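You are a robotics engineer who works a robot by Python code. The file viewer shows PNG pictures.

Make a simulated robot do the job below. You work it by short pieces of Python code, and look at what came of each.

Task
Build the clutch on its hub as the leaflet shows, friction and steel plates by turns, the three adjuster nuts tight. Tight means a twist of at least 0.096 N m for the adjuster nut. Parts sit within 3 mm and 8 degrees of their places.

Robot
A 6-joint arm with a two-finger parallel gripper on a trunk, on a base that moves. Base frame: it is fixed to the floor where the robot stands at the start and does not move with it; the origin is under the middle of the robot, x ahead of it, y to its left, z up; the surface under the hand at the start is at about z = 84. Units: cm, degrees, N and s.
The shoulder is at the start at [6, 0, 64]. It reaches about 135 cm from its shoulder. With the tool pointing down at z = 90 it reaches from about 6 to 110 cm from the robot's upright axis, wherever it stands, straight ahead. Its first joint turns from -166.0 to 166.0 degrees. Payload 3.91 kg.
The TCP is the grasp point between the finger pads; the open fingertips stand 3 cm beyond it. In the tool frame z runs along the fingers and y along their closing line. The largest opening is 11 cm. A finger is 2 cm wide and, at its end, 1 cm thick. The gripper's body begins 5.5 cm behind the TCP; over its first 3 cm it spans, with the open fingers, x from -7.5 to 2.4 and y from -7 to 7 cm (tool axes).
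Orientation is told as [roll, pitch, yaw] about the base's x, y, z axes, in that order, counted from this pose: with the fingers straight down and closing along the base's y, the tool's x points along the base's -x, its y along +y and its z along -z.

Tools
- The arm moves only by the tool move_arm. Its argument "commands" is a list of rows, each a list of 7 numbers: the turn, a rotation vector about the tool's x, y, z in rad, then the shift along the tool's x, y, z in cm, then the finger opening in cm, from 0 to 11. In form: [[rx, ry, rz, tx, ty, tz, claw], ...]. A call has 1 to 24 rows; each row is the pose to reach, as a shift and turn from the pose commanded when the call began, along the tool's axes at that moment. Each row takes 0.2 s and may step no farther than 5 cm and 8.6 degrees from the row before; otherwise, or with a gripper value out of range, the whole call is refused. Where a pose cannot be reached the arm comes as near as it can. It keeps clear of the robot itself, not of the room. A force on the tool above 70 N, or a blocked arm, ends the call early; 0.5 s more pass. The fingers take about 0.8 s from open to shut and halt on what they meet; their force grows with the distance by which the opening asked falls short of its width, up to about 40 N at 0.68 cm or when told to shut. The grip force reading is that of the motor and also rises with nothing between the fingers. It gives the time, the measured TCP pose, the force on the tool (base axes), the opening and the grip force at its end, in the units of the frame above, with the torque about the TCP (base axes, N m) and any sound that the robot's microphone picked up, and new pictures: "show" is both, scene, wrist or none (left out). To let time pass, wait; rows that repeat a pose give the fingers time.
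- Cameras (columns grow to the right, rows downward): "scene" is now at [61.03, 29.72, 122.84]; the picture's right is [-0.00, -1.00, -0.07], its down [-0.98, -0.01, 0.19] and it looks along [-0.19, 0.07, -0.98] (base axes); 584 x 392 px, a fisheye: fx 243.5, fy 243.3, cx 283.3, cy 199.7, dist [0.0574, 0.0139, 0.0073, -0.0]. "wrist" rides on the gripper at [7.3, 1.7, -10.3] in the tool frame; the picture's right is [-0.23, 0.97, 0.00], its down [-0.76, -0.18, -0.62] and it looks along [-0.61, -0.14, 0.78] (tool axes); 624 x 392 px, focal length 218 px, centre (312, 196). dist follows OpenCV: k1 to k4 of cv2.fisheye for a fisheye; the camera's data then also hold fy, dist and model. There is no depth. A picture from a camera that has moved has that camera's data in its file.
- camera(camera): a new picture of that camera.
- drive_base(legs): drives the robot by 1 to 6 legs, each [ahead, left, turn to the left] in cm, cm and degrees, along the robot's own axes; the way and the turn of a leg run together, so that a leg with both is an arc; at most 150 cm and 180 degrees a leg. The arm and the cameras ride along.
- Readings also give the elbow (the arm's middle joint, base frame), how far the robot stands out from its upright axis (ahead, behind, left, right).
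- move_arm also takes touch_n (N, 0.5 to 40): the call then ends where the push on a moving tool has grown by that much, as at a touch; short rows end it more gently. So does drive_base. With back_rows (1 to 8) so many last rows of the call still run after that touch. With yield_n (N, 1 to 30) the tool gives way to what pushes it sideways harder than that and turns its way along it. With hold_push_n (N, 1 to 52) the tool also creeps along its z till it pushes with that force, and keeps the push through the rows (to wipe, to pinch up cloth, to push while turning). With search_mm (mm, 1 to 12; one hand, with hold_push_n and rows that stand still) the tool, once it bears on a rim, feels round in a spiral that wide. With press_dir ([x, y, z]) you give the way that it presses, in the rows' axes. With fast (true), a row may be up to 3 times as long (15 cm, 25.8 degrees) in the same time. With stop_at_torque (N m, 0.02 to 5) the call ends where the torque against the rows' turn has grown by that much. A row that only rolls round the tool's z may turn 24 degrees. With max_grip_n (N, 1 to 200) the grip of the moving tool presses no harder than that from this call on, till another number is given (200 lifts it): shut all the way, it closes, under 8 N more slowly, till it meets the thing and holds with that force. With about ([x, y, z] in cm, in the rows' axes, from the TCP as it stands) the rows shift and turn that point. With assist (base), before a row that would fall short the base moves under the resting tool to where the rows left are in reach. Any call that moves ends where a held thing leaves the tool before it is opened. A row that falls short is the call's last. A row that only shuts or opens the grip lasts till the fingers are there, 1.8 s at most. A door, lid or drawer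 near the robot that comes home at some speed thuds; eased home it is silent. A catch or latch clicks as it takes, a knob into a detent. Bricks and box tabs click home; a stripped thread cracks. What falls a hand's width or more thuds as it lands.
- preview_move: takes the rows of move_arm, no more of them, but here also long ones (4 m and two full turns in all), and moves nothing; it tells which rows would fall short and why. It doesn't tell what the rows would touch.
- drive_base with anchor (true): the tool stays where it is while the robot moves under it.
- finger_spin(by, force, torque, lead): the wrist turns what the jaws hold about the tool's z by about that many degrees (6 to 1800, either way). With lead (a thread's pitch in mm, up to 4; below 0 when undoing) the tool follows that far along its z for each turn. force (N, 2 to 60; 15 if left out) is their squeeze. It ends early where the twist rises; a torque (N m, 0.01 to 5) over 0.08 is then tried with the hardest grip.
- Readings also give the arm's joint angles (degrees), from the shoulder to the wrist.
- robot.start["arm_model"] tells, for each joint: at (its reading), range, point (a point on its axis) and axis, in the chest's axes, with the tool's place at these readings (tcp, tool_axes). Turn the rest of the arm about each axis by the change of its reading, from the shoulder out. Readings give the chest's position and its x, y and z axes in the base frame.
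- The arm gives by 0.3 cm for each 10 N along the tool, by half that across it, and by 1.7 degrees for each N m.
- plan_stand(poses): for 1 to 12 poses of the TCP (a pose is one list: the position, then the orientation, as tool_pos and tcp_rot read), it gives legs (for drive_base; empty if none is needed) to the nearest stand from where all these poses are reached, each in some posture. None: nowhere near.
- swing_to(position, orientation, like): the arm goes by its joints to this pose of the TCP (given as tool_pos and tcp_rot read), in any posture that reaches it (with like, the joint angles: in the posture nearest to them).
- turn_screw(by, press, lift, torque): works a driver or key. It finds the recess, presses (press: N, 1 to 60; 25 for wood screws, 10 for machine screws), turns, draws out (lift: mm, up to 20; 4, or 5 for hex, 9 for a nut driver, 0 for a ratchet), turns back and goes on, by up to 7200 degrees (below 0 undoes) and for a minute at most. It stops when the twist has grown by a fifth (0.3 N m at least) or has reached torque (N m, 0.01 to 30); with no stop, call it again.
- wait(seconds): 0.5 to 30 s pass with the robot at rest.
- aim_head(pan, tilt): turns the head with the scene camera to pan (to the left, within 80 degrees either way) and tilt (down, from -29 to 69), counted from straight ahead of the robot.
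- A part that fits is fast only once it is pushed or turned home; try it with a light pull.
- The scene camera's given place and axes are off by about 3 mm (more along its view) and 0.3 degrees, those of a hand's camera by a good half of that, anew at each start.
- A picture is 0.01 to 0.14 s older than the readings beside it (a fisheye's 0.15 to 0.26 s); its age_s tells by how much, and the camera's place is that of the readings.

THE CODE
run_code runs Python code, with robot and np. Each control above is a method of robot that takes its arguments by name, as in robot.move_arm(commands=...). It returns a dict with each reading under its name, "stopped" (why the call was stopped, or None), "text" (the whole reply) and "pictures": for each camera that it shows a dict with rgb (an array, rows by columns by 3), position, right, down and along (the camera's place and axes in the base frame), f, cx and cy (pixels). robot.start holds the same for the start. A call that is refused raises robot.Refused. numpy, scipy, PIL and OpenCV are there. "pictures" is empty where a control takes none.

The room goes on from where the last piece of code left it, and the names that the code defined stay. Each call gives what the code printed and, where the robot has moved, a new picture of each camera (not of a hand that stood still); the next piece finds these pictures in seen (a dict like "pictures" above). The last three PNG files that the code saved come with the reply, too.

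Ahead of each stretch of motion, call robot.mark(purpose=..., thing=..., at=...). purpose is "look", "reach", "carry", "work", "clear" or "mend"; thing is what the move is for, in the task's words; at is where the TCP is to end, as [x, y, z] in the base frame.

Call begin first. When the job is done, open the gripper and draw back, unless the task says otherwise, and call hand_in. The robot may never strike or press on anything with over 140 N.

Request:
begin()

```text
The code runs in /workdir/runs/start0.
time_s: 0.0
tool_pos: [51.78, 28.99, 119.21]
tcp_rot: [0.1, 0.1, 0.0]
wrist_force: [-0.1, 0.1, 0.4]
wrist_torque: [-0.01, -0.04, 0.01]
grip_width: 10.99
finger_force: 0.1
joint angles: [-32.4, -3.0, 0.0, 80.5, 0.1, 102.4, 32.5]
elbow: [7.19, 0.63, 123.19]
robot x, y, heading: [0.11, 0.38, -0.3]
stands out: [63.8, 30.5, 36.1, 30.5]
chest position: [6.26, 0.09, 64.0]
chest axes: [[1.0, 0.0, -0.0024], [0.0, 1.0, -0.0009], [0.0024, 0.0009, 1.0]]
head pan, tilt: [4.1, 11.1]
at 0 s; pictures: scene, wrist
```

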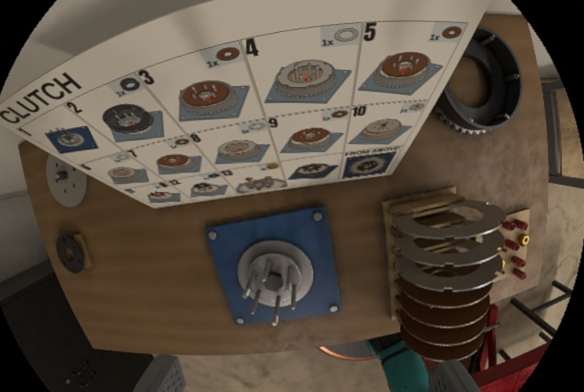

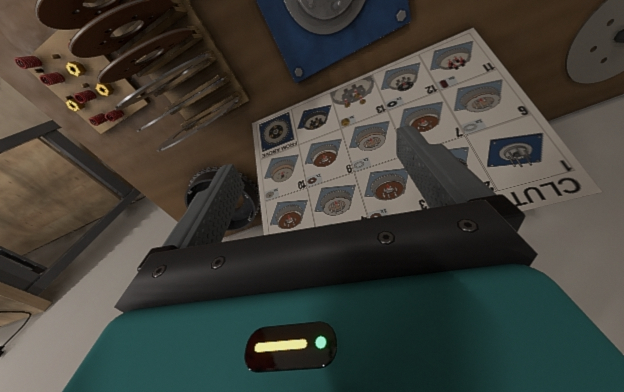

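```python
import numpy as np, cv2
from PIL import Image
s=robot.start
for k,v in s.items():
    if k=='pictures':
        for c,p in v.items():
            print(c,{a:(b if a!='rgb' else b.shape) for a,b in p.items()})
    else: print(k,v)
def up(img,name,f=3,box=None):
    if box is not None: img=img[box[1]:box[3],box[0]:box[2]]
    Image.fromarray(cv2.resize(np.ascontiguousarray(img),None,fx=f,fy=f,interpolation=cv2.INTER_CUBIC)).save(name)
up(s['pictures']['scene']['rgb'],'a.png',3)
up(s['pictures']['wrist']['rgb'],'b.png',3)
print([m for m in dir(robot) if not m.startswith('_')])
```

```text
stopped None
text time_s: 0.0
tool_pos: [51.78, 28.99, 119.21]
tcp_rot: [0.1, 0.1, 0.0]
wrist_force: [-0.1, 0.1, 0.4]
wrist_torque: [-0.01, -0.04, 0.01]
grip_width: 10.99
finger_force: 0.1
joint angles: [-32.4, -3.0, 0.0, 80.5, 0.1, 102.4, 32.5]
elbow: [7.19, 0.63, 123.19]
robot x, y, heading: [0.11, 0.38, -0.3]
stands out: [63.8, 30.5, 36.1, 30.5]
chest position: [6.26, 0.09, 64.0]
chest axes: [[1.0, 0.0, -0.0024], [0.0, 1.0, -0.0009], [0.0024, 0.0009, 1.0]]
head pan, tilt: [4.1, 11.1]
time_s 0.0
tool_pos [51.78, 28.99, 119.21]
tcp_rot [0.1, 0.1, 0.0]
wrist_force [-0.1, 0.1, 0.4]
wrist_torque [-0.01, -0.04, 0.01]
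grip_width 10.99
finger_force 0.1
joint angles [-32.4, -3.0, 0.0, 80.5, 0.1, 102.4, 32.5]
elbow [7.19, 0.63, 123.19]
robot x, y, heading [0.11, 0.38, -0.3]
stands out [63.8, 30.5, 36.1, 30.5]
chest position [6.26, 0.09, 64.0]
chest axes [[1.0, 0.0, -0.0024], [0.0, 1.0, -0.0009], [0.0024, 0.0009, 1.0]]
head pan, tilt [4.1, 11.1]
scene {'position': array([ 61.03,  29.72, 122.84]), 'right': array([-4.000e-04, -9.973e-01, -7.290e-02]), 'down': array([-0.9811, -0.0137,  0.1929]), 'along': array([-0.1934,  0.0716, -0.9785]), 'f': 243.5, 'cx': 283.3, 'cy': 199.7, 'fy': 243.3, 'dist': array([ 0.0574,  0.0139,  0.0073, -0.    ]), 'model': 'fisheye', 'age_s': 0.189, 'rgb': (392, 584, 3)}
wrist {'position': array([ 44.59,  30.86, 129.41]), 'right': array([2.273e-01, 9.738e-01, 2.000e-04]), 'down': array([ 0.7625, -0.1782,  0.622 ]), 'along': array([ 0.6058, -0.1412, -0.783 ]), 'f': 217.5, 'cx': 312.0, 'cy': 196.0, 'age_s': 0.041, 'rgb': (392, 624, 3)}
arm_model {'at': [-32.44, -3.02, 0.0, 80.47, 0.05, 102.43, 32.47], 'range': [[-164.0, 164.0], [-84.0, 118.0], [0.0, 0.0], [2.0, 147.0], [-164.0, 164.0], [-115.0, 115.0], [-172.0, 172.0]], 'point': [[-0.12, -0.05, -14.93], [-0.15, -0.06, 0.07], [-0.99, -0.58, 17.82], [0.96, 0.68, 59.51], [14.52, 9.3, 67.87], [45.15, 28.78, 76.05], [45.18, 28.8, 69.05]], 'axis': [[0.0024, 0.0009, -1.0], [-0.5363, 0.844, -0.0005], [0.0, 0.0, 0.0], [-0.5363, 0.844, -0.0005], [0.8233, 0.5233, 0.2198], [-0.5365, 0.8439, 0.0004], [0.0037, 0.0028, -1.0]], 'slides': [False, False, False, False, False, False, False], 'tcp': [45.23, 28.84, 55.55], 'tool_axes': [[-1.0, 0.0003, -0.0037], [0.0003, 1.0, 0.0028], [0.0037, 0.0028, -1.0]]}
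['Refused', 'start']
at 0 s; pictures: a.png, b.png
```

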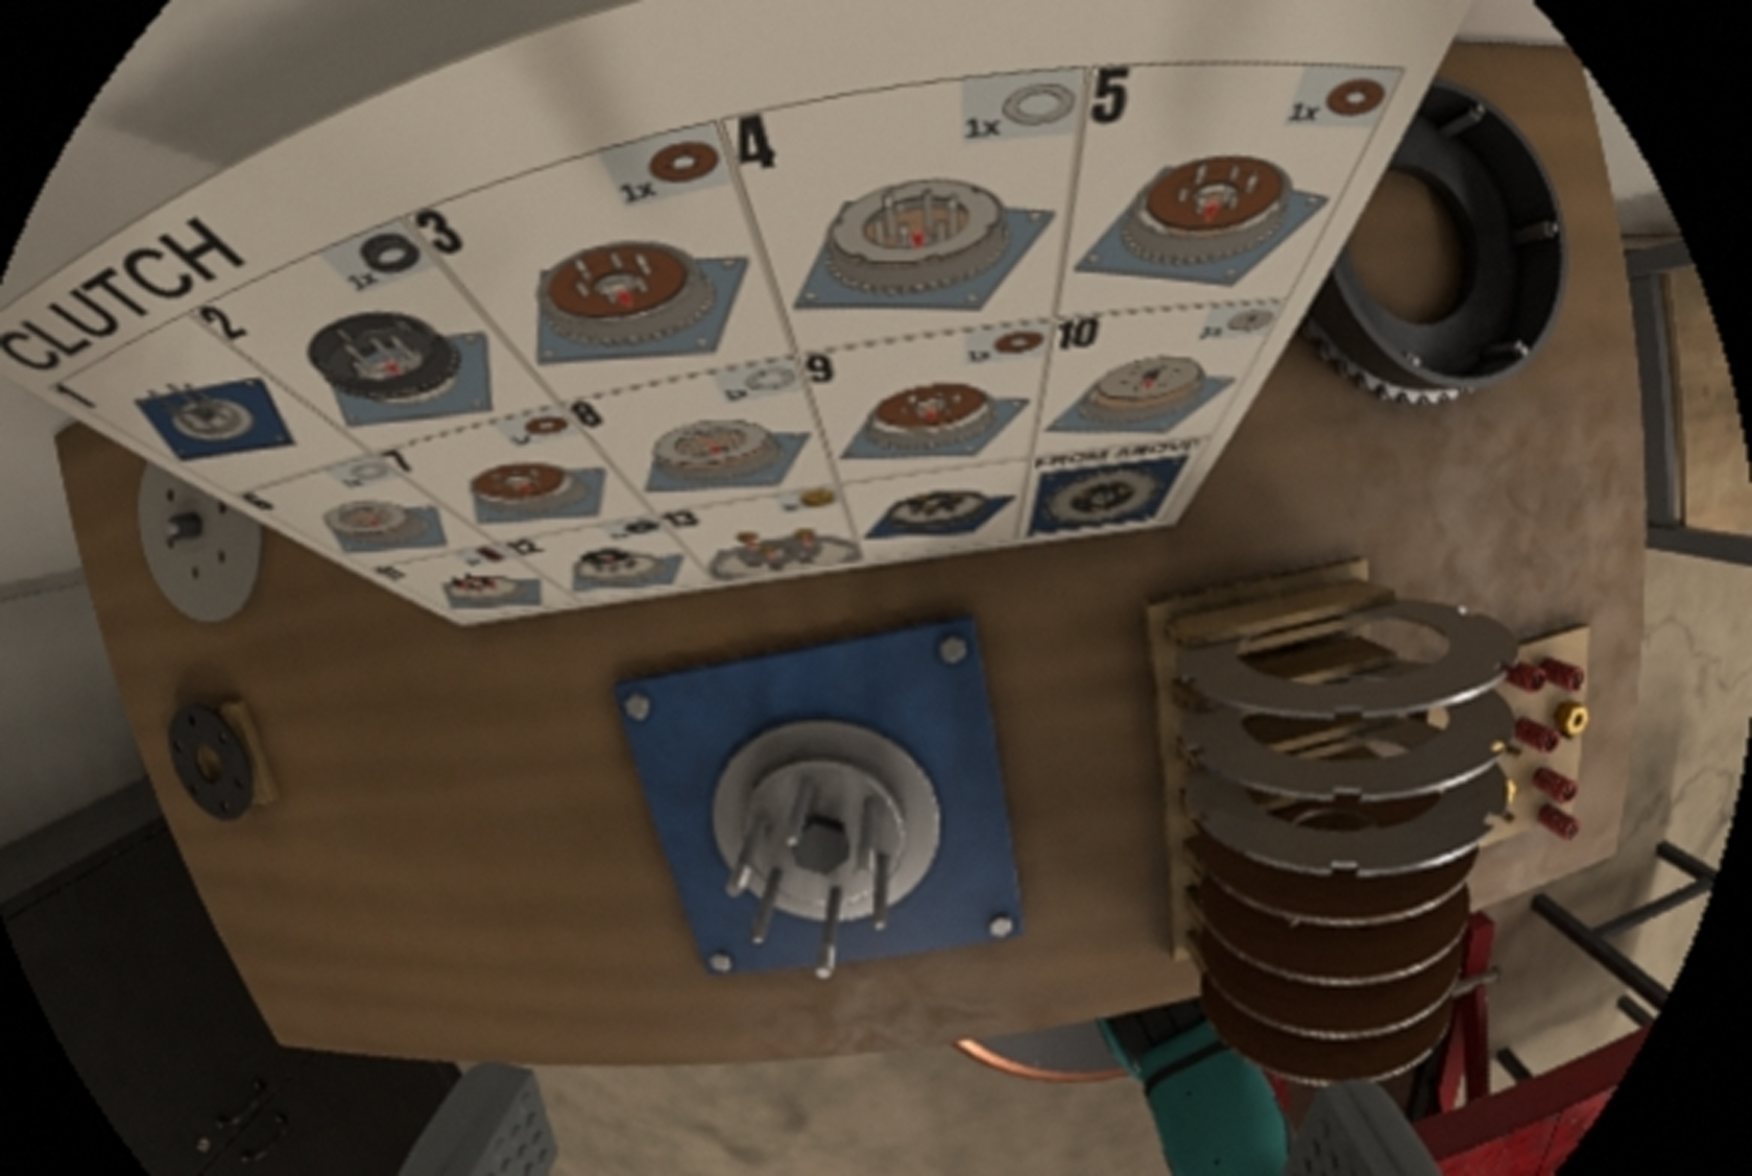

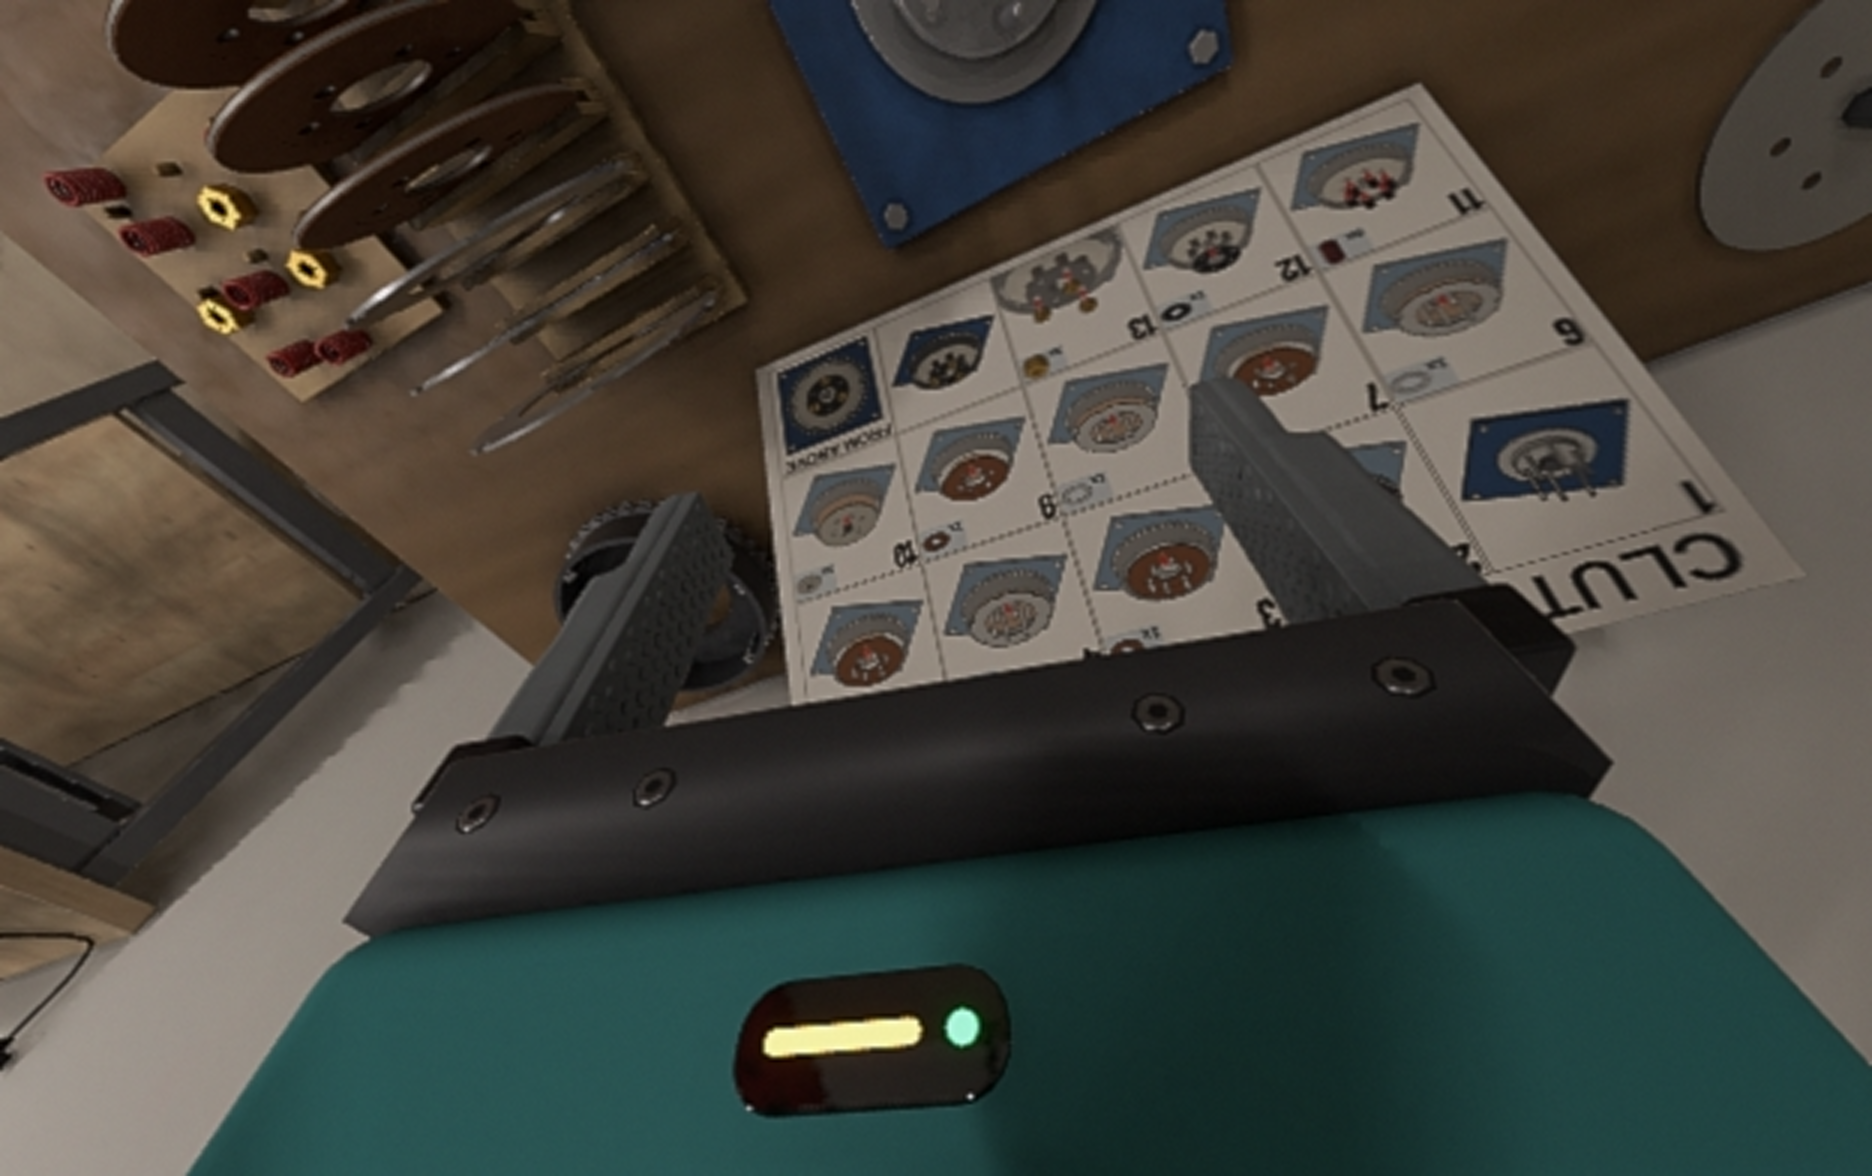

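```python
from scipy.spatial.transform import Rotation as Rot
def camR(p): return np.array([p['right'],p['down'],p['along']],float)
def proj(p,P):
    P=np.asarray(P,float); sh=P.shape[:-1]
    Q=(P.reshape(-1,3)-np.array(p['position']))@camR(p).T
    if p.get('model')=='fisheye':
        r=np.hypot(Q[:,0],Q[:,1]); th=np.arctan2(r,Q[:,2]); k=p['dist']
        td=th*(1+k[0]*th**2+k[1]*th**4+k[2]*th**6+k[3]*th**8)
        sc=td/np.maximum(r,1e-9)
        uv=np.stack([p['f']*Q[:,0]*sc+p['cx'],p['fy']*Q[:,1]*sc+p['cy']],1)
    else:
        z=np.where(Q[:,2]>1e-6,Q[:,2],1e-6)
        uv=np.stack([p['f']*Q[:,0]/z+p['cx'],p['f']*Q[:,1]/z+p['cy']],1)
    return uv.reshape(sh+(2,))
def ray(p,uv):
    uv=np.asarray(uv,float); sh=uv.shape[:-1]; uv=uv.reshape(-1,2)
    if p.get('model')=='fisheye':
        x=(uv[:,0]-p['cx'])/p['f']; y=(uv[:,1]-p['cy'])/p['fy']; td=np.hypot(x,y); th=td.copy(); k=p['dist']
        for _ in range(20):
            f=th*(1+k[0]*th**2+k[1]*th**4+k[2]*th**6+k[3]*th**8)-td
            th-=f/(1+3*k[0]*th**2+5*k[1]*th**4+7*k[2]*th**6+9*k[3]*th**8)
        s_=np.sin(th)/np.maximum(td,1e-9)
        d=np.stack([x*s_,y*s_,np.cos(th)],1)
    else:
        d=np.stack([(uv[:,0]-p['cx'])/p['f'],(uv[:,1]-p['cy'])/p['f'],np.ones(len(uv))],1)
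    d=d@camR(p); d/=np.linalg.norm(d,axis=1,keepdims=True)
    return d.reshape(sh+(3,))
def onz(p,uv,z):
    d=ray(p,uv); o=np.array(p['position'],float)
    return o+d*((z-o[2])/d[...,2:3])
def tri(obs):
    A=np.zeros((3,3)); b=np.zeros(3)
    for p,uv in obs:
        d=ray(p,uv); M=np.eye(3)-np.outer(d,d); A+=M; b+=M@np.array(p['position'])
    X=np.linalg.solve(A,b)
    return X,[np.round(proj(p,X)-np.array(uv),2) for p,uv in obs]
def plane_view(p,O,U,V,w,h,res,interp=cv2.INTER_CUBIC):
    a,b=np.meshgrid(np.arange(int(w*res))/res,np.arange(int(h*res))/res)
    P=np.array(O,float)+a[...,None]*np.array(U,float)+b[...,None]*np.array(V,float)
    uv=proj(p,P).astype(np.float32)
    return cv2.remap(np.ascontiguousarray(p['rgb']),uv[...,0],uv[...,1],interp)
def top(p,z,x0,x1,y0,y1,res,grid=5,gain=1.0):
    im=plane_view(p,[x1,y1,z],[0,-1,0],[-1,0,0],y1-y0,x1-x0,res)
    im=np.clip(im.astype(float)*gain,0,255).astype(np.uint8)
    if grid:
        for x in np.arange(np.ceil(x0/grid)*grid,x1,grid):
            r=int(round((x1-x)*res)); cv2.line(im,(0,r),(12,r),(0,255,0),1); cv2.putText(im,'%g'%x,(14,r+4),0,0.4,(0,255,0),1)
            for y in np.arange(np.ceil(y0/grid)*grid,y1,grid):
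                cv2.drawMarker(im,(int(round((y1-y)*res)),r),(0,255,0),cv2.MARKER_CROSS,5,1)
        for y in np.arange(np.ceil(y0/grid)*grid,y1,grid):
            c=int(round((y1-y)*res)); cv2.line(im,(c,0),(c,12),(0,255,0),1); cv2.putText(im,'%g'%y,(c-8,24),0,0.4,(0,255,0),1)
    return im
def save(im,n): Image.fromarray(im).save(n)
S0=s['pictures']['scene']; W0=s['pictures']['wrist']
save(top(S0,84,25,100,-35,85,13,gain=1.4),'a.png')
save(top(W0,84,25,100,-35,85,13,gain=1.4),'b.png')
for nm,a,b in [('bolt TL',(637,707),(1203,47)),('bolt TR',(953,649),(896,215)),('leaf BL',(462,626),(1421,84)),('leaf BR',(1177,524),(755,370))]:
    print(nm,tri([(S0,(np.array(a)-1)/3),(W0,(np.array(b)-1)/3)]))
```

```text
bolt TL (array([46.86837624, 44.96188883, 84.39038167]), [array([0.63, 0.08]), array([ 0.75, -0.03])])
bolt TR (array([50.72859246, 26.91714276, 84.13361969]), [array([0.24, 0.02]), array([ 0.24, -0.04])])
leaf BL (array([51.27918044, 56.95020671, 83.64614827]), [array([0.3 , 0.05]), array([0.39, 0.02])])
leaf BR (array([57.80816851, 14.57841234, 83.64300344]), [array([0.04, 0.  ]), array([ 0.05, -0.  ])])
at 0 s; pictures: a.png, b.png
```

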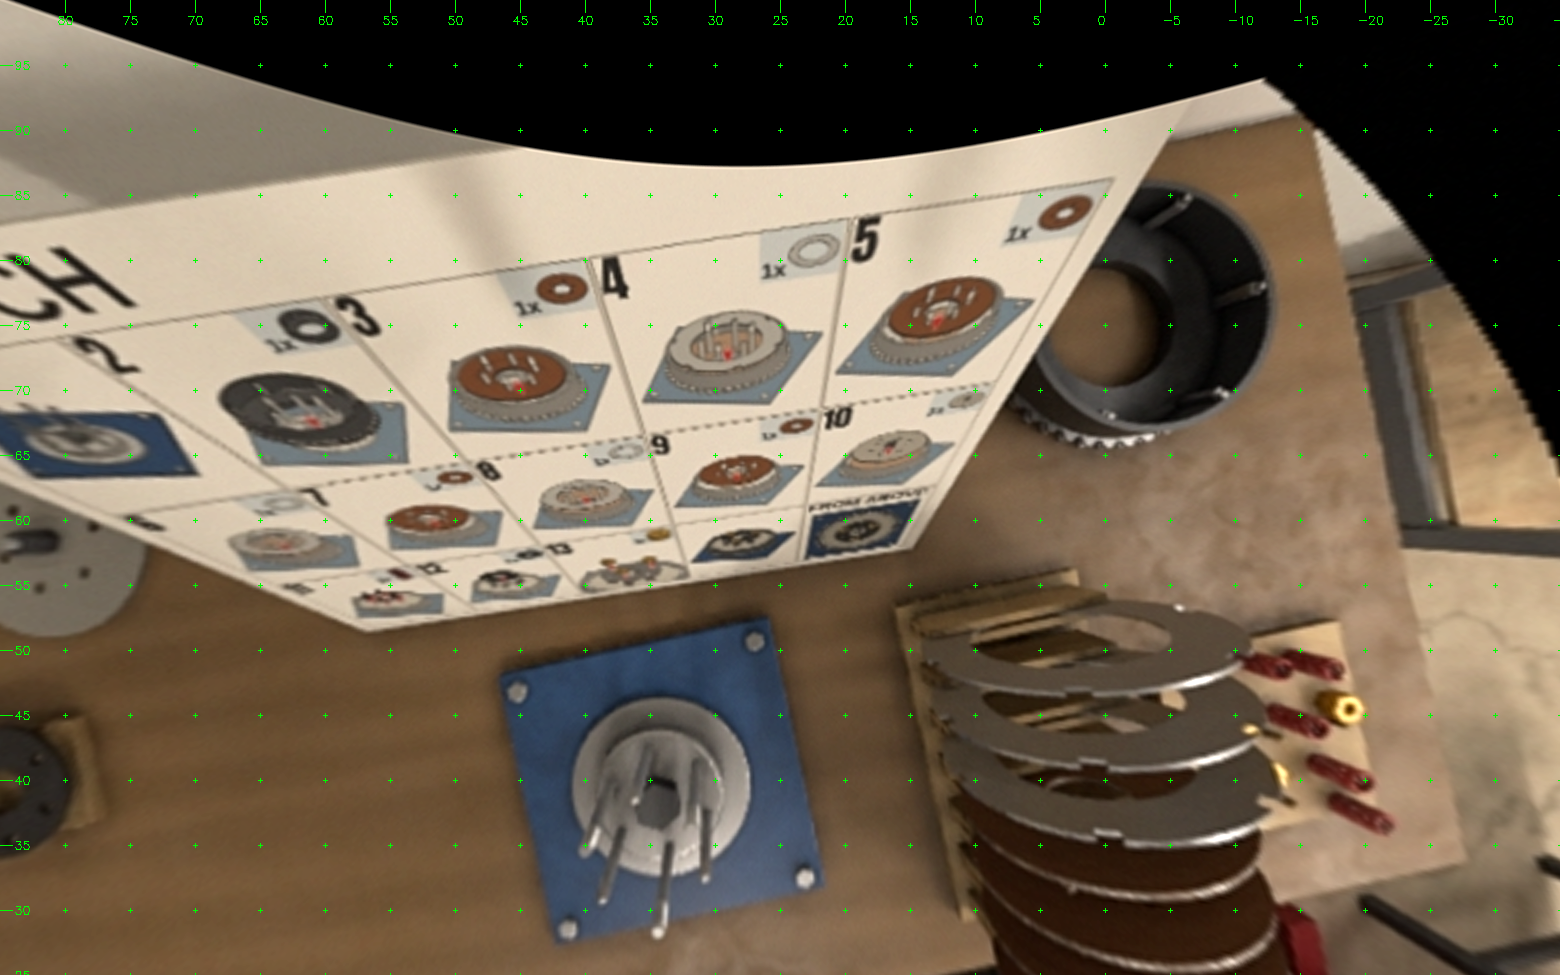

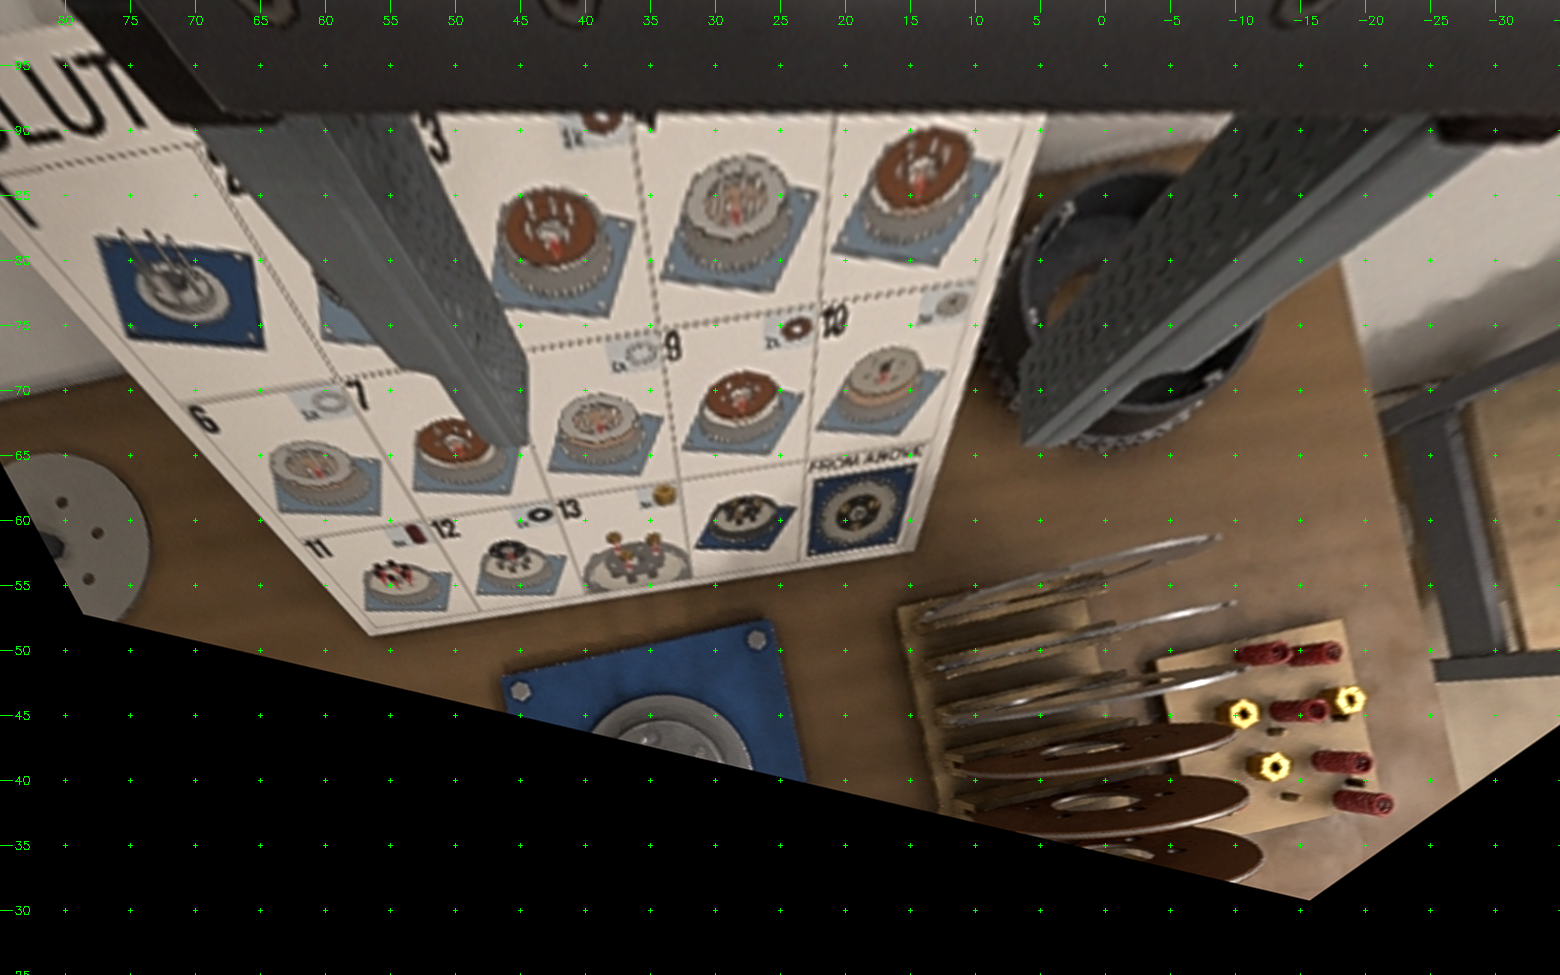

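```python
pts=[]
for nm,a,b in [('leaf BL',(462,626),(1421,84)),('leaf BR',(1177,524),(755,370)),('arrow4',(917,238),(1009,609)),('arrow3',(624,297),(1167,563)),('arrow5',(1212,211),(869,655)),('p1 corner',(297,444),(1473,416)),('n1',(76,394),(1697,495))]:
    X,r=tri([(S0,(np.array(a)-1)/3),(W0,(np.array(b)-1)/3)]); print(nm,X.round(2),r); pts.append(X)
pts=np.array(pts); c=pts.mean(0); n=np.linalg.svd(pts-c)[2][2]; 
if n[2]<0:n=-n
print(n,(pts-c)@n)
U=pts[1]-pts[0]; U/=np.linalg.norm(U); V=np.cross(U,n); V/=np.linalg.norm(V)
if V[2]>0: V=-V
print(U,V)
LO=pts[0]-V*36-U*1; LU,LV=U,V
save(plane_view(S0,LO,U,V,46,38,36),'a.png')
save(plane_view(W0,LO,U,V,46,38,36),'b.png')
```

```text
leaf BL [51.28 56.95 83.65] [array([0.3 , 0.05]), array([0.39, 0.02])]
leaf BR [57.81 14.58 83.64] [array([0.04, 0.  ]), array([ 0.05, -0.  ])]
arrow4 [ 66.96  29.46 103.29] [array([-0.78, -0.04]), array([-0.39,  0.06])]
arrow3 [ 65.67  37.52 103.38] [array([-0.98, -0.21]), array([-0.58, -0.13])]
arrow5 [ 67.92  21.58 103.96] [array([-0.75,  0.12]), array([-0.31,  0.21])]
p1 corner [ 62.37  52.13 100.9 ] [array([0.27, 0.08]), array([0.24, 0.09])]
n1 [ 64.68  57.75 106.48] [array([0.77, 0.27]), array([0.71, 0.43])]
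[-0.85939685 -0.12311589  0.49626559] [ 0.20465136 -0.19125975 -0.13711718  0.0281655   0.34232729 -0.1686182
 -0.07814902]
[ 1.52290747e-01 -9.88335734e-01 -7.33541178e-05] [-0.49050697 -0.07551684 -0.86815904]
at 0 s; pictures: a.png, b.png
```

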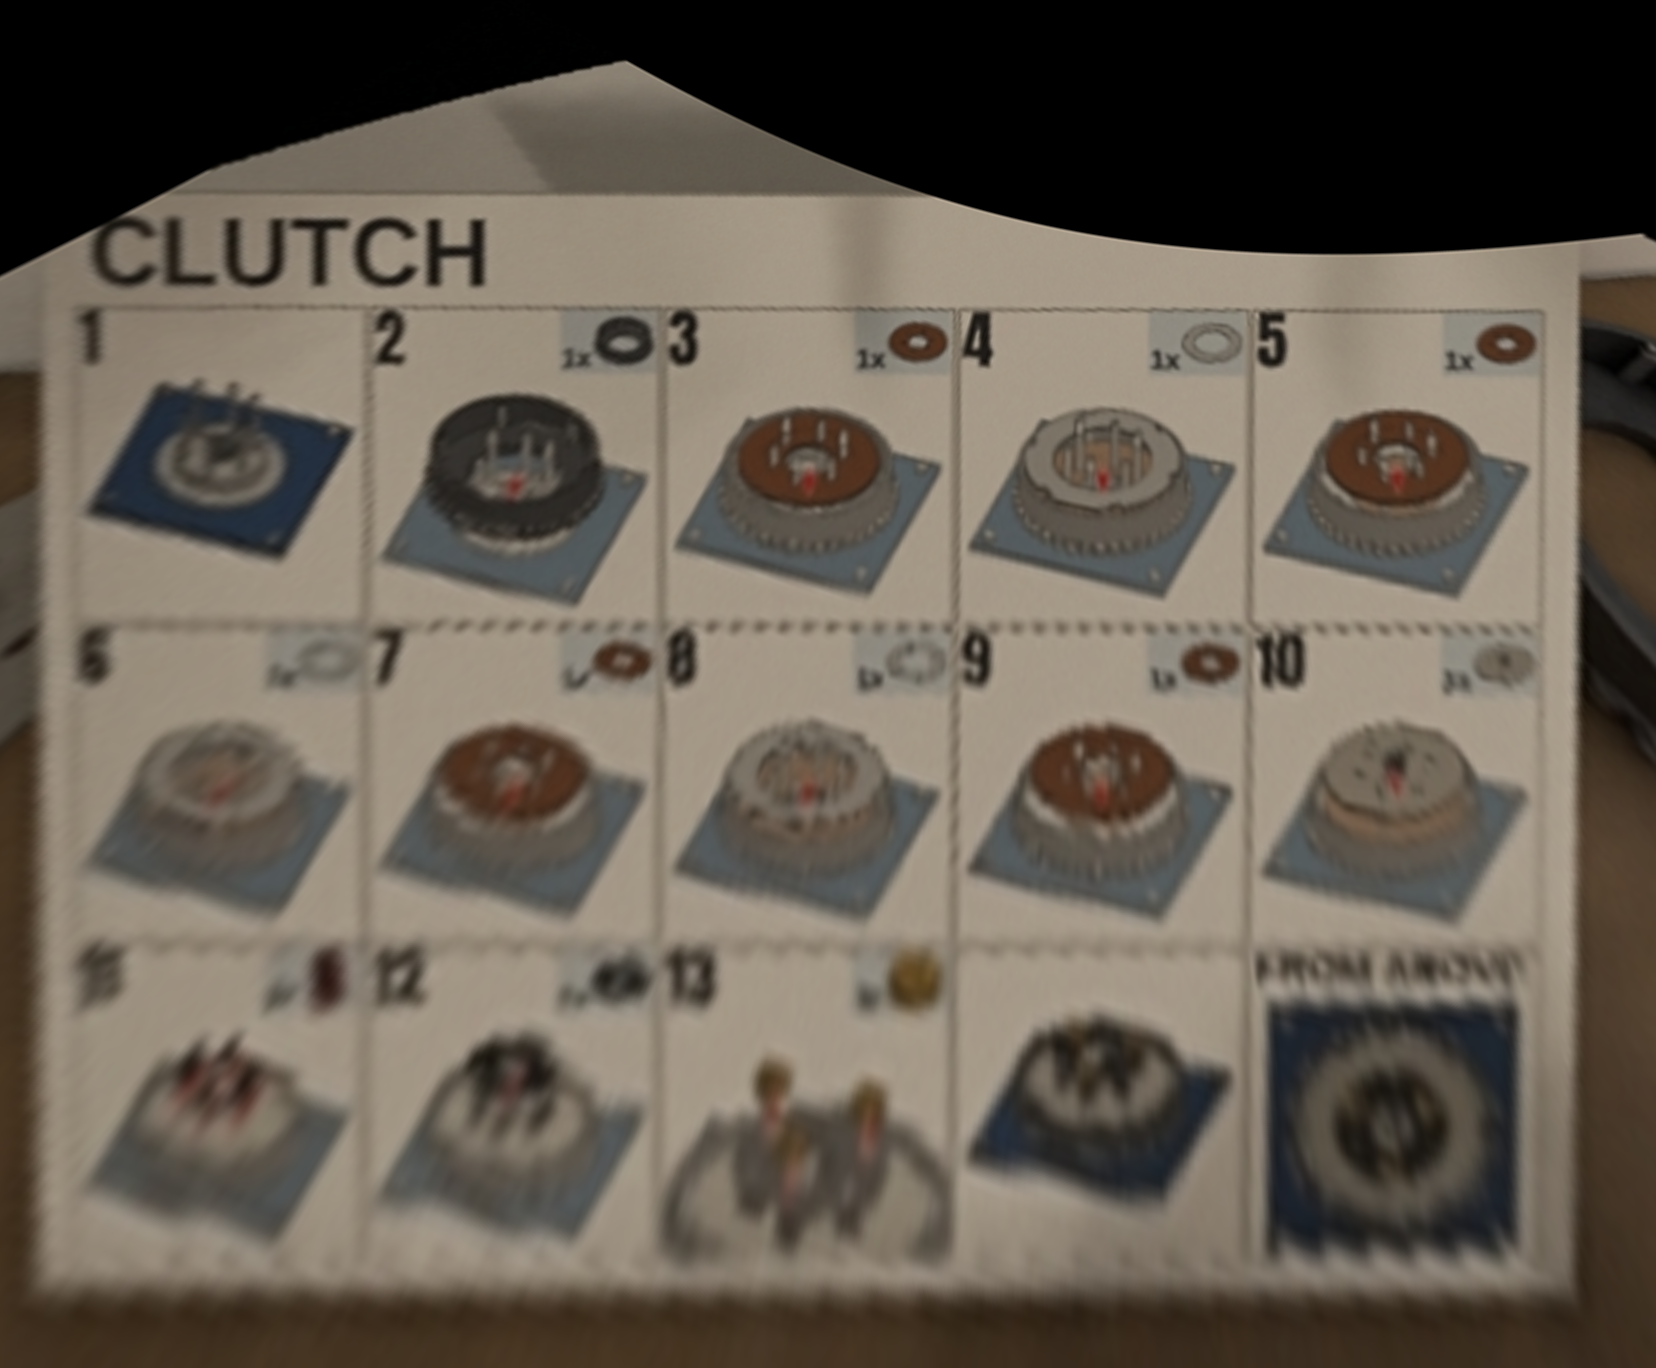

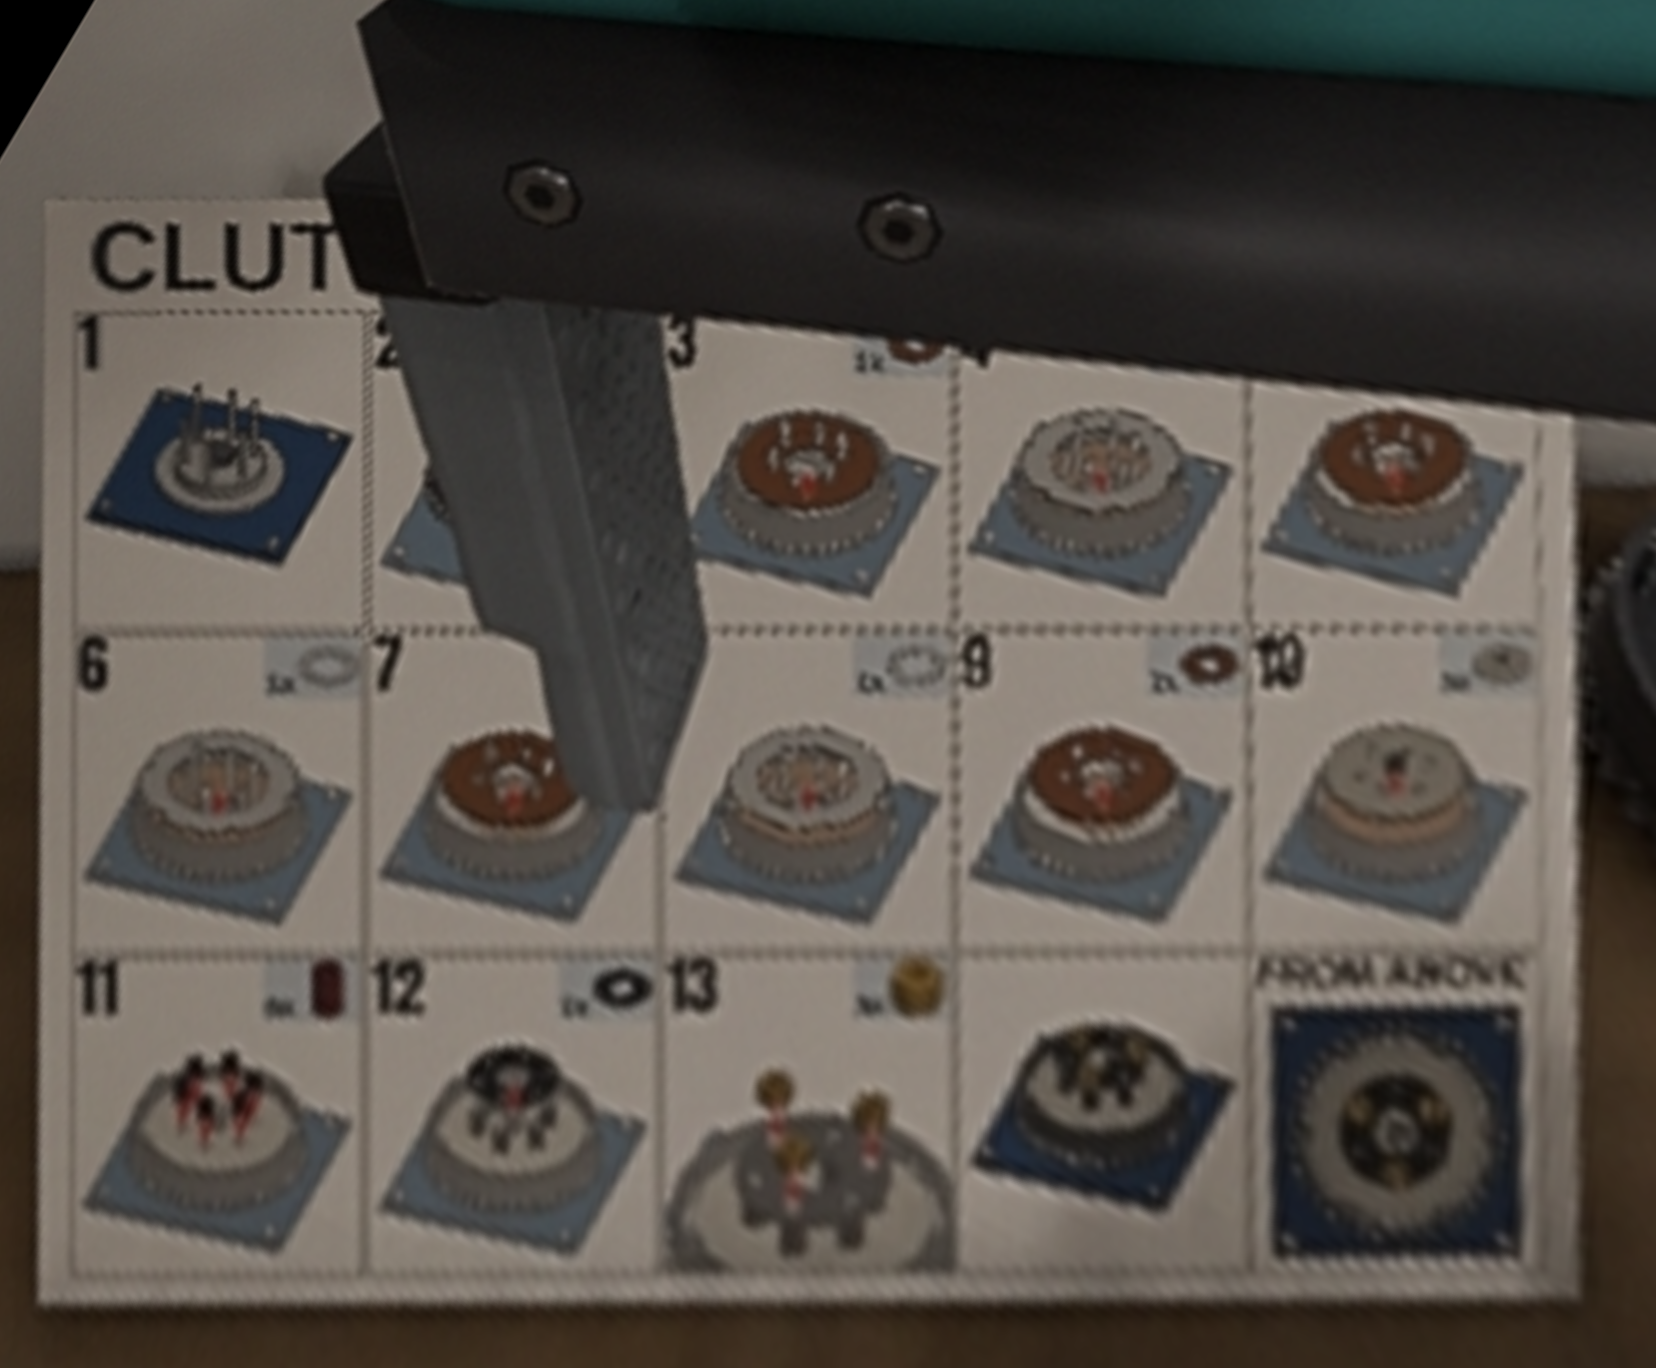

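```python
def zoom(p,name,box,f=6,gain=1.0,gamma=1.0,pts=None,ret=False,tick=10):
    x0,y0,x1,y1=box
    img=p['rgb'][y0:y1,x0:x1].astype(float)/255
    img=np.clip(img*gain,0,1)**gamma*255
    im=cv2.resize(img.astype(np.uint8),None,fx=f,fy=f,interpolation=cv2.INTER_CUBIC)
    if tick:
        for x in range(int(np.ceil(x0/tick))*tick,x1,tick):
            c=int((x-x0+0.5)*f); cv2.line(im,(c,0),(c,8),(0,255,0),1); cv2.putText(im,str(x),(c-12,20),0,0.4,(0,255,0),1)
        for y in range(int(np.ceil(y0/tick))*tick,y1,tick):
            c=int((y-y0+0.5)*f); cv2.line(im,(0,c),(8,c),(0,255,0),1); cv2.putText(im,str(y),(10,c+4),0,0.4,(0,255,0),1)
    if pts is not None:
        for item in pts:
            P,col=item
            for u in proj(p,np.array(P,float).reshape(-1,3)):
                if np.all(np.abs(u)<5000): cv2.circle(im,(int(round(((u[0]-x0+0.5)*f-0.5)*16)),int(round(((u[1]-y0+0.5)*f-0.5)*16))),20,col,-1,cv2.LINE_AA,4)
    if ret: return im
    save(im,name)
zoom(S0,'a.png',(195,195,355,335),9,1.4,0.8)
zoom(S0,'b.png',(370,170,550,370),7,1.6,0.7)
zoom(W0,'c.png',(0,0,260,170),6,1.6,0.7)
```

```text
at 0 s; pictures: a.png, b.png, c.png
```

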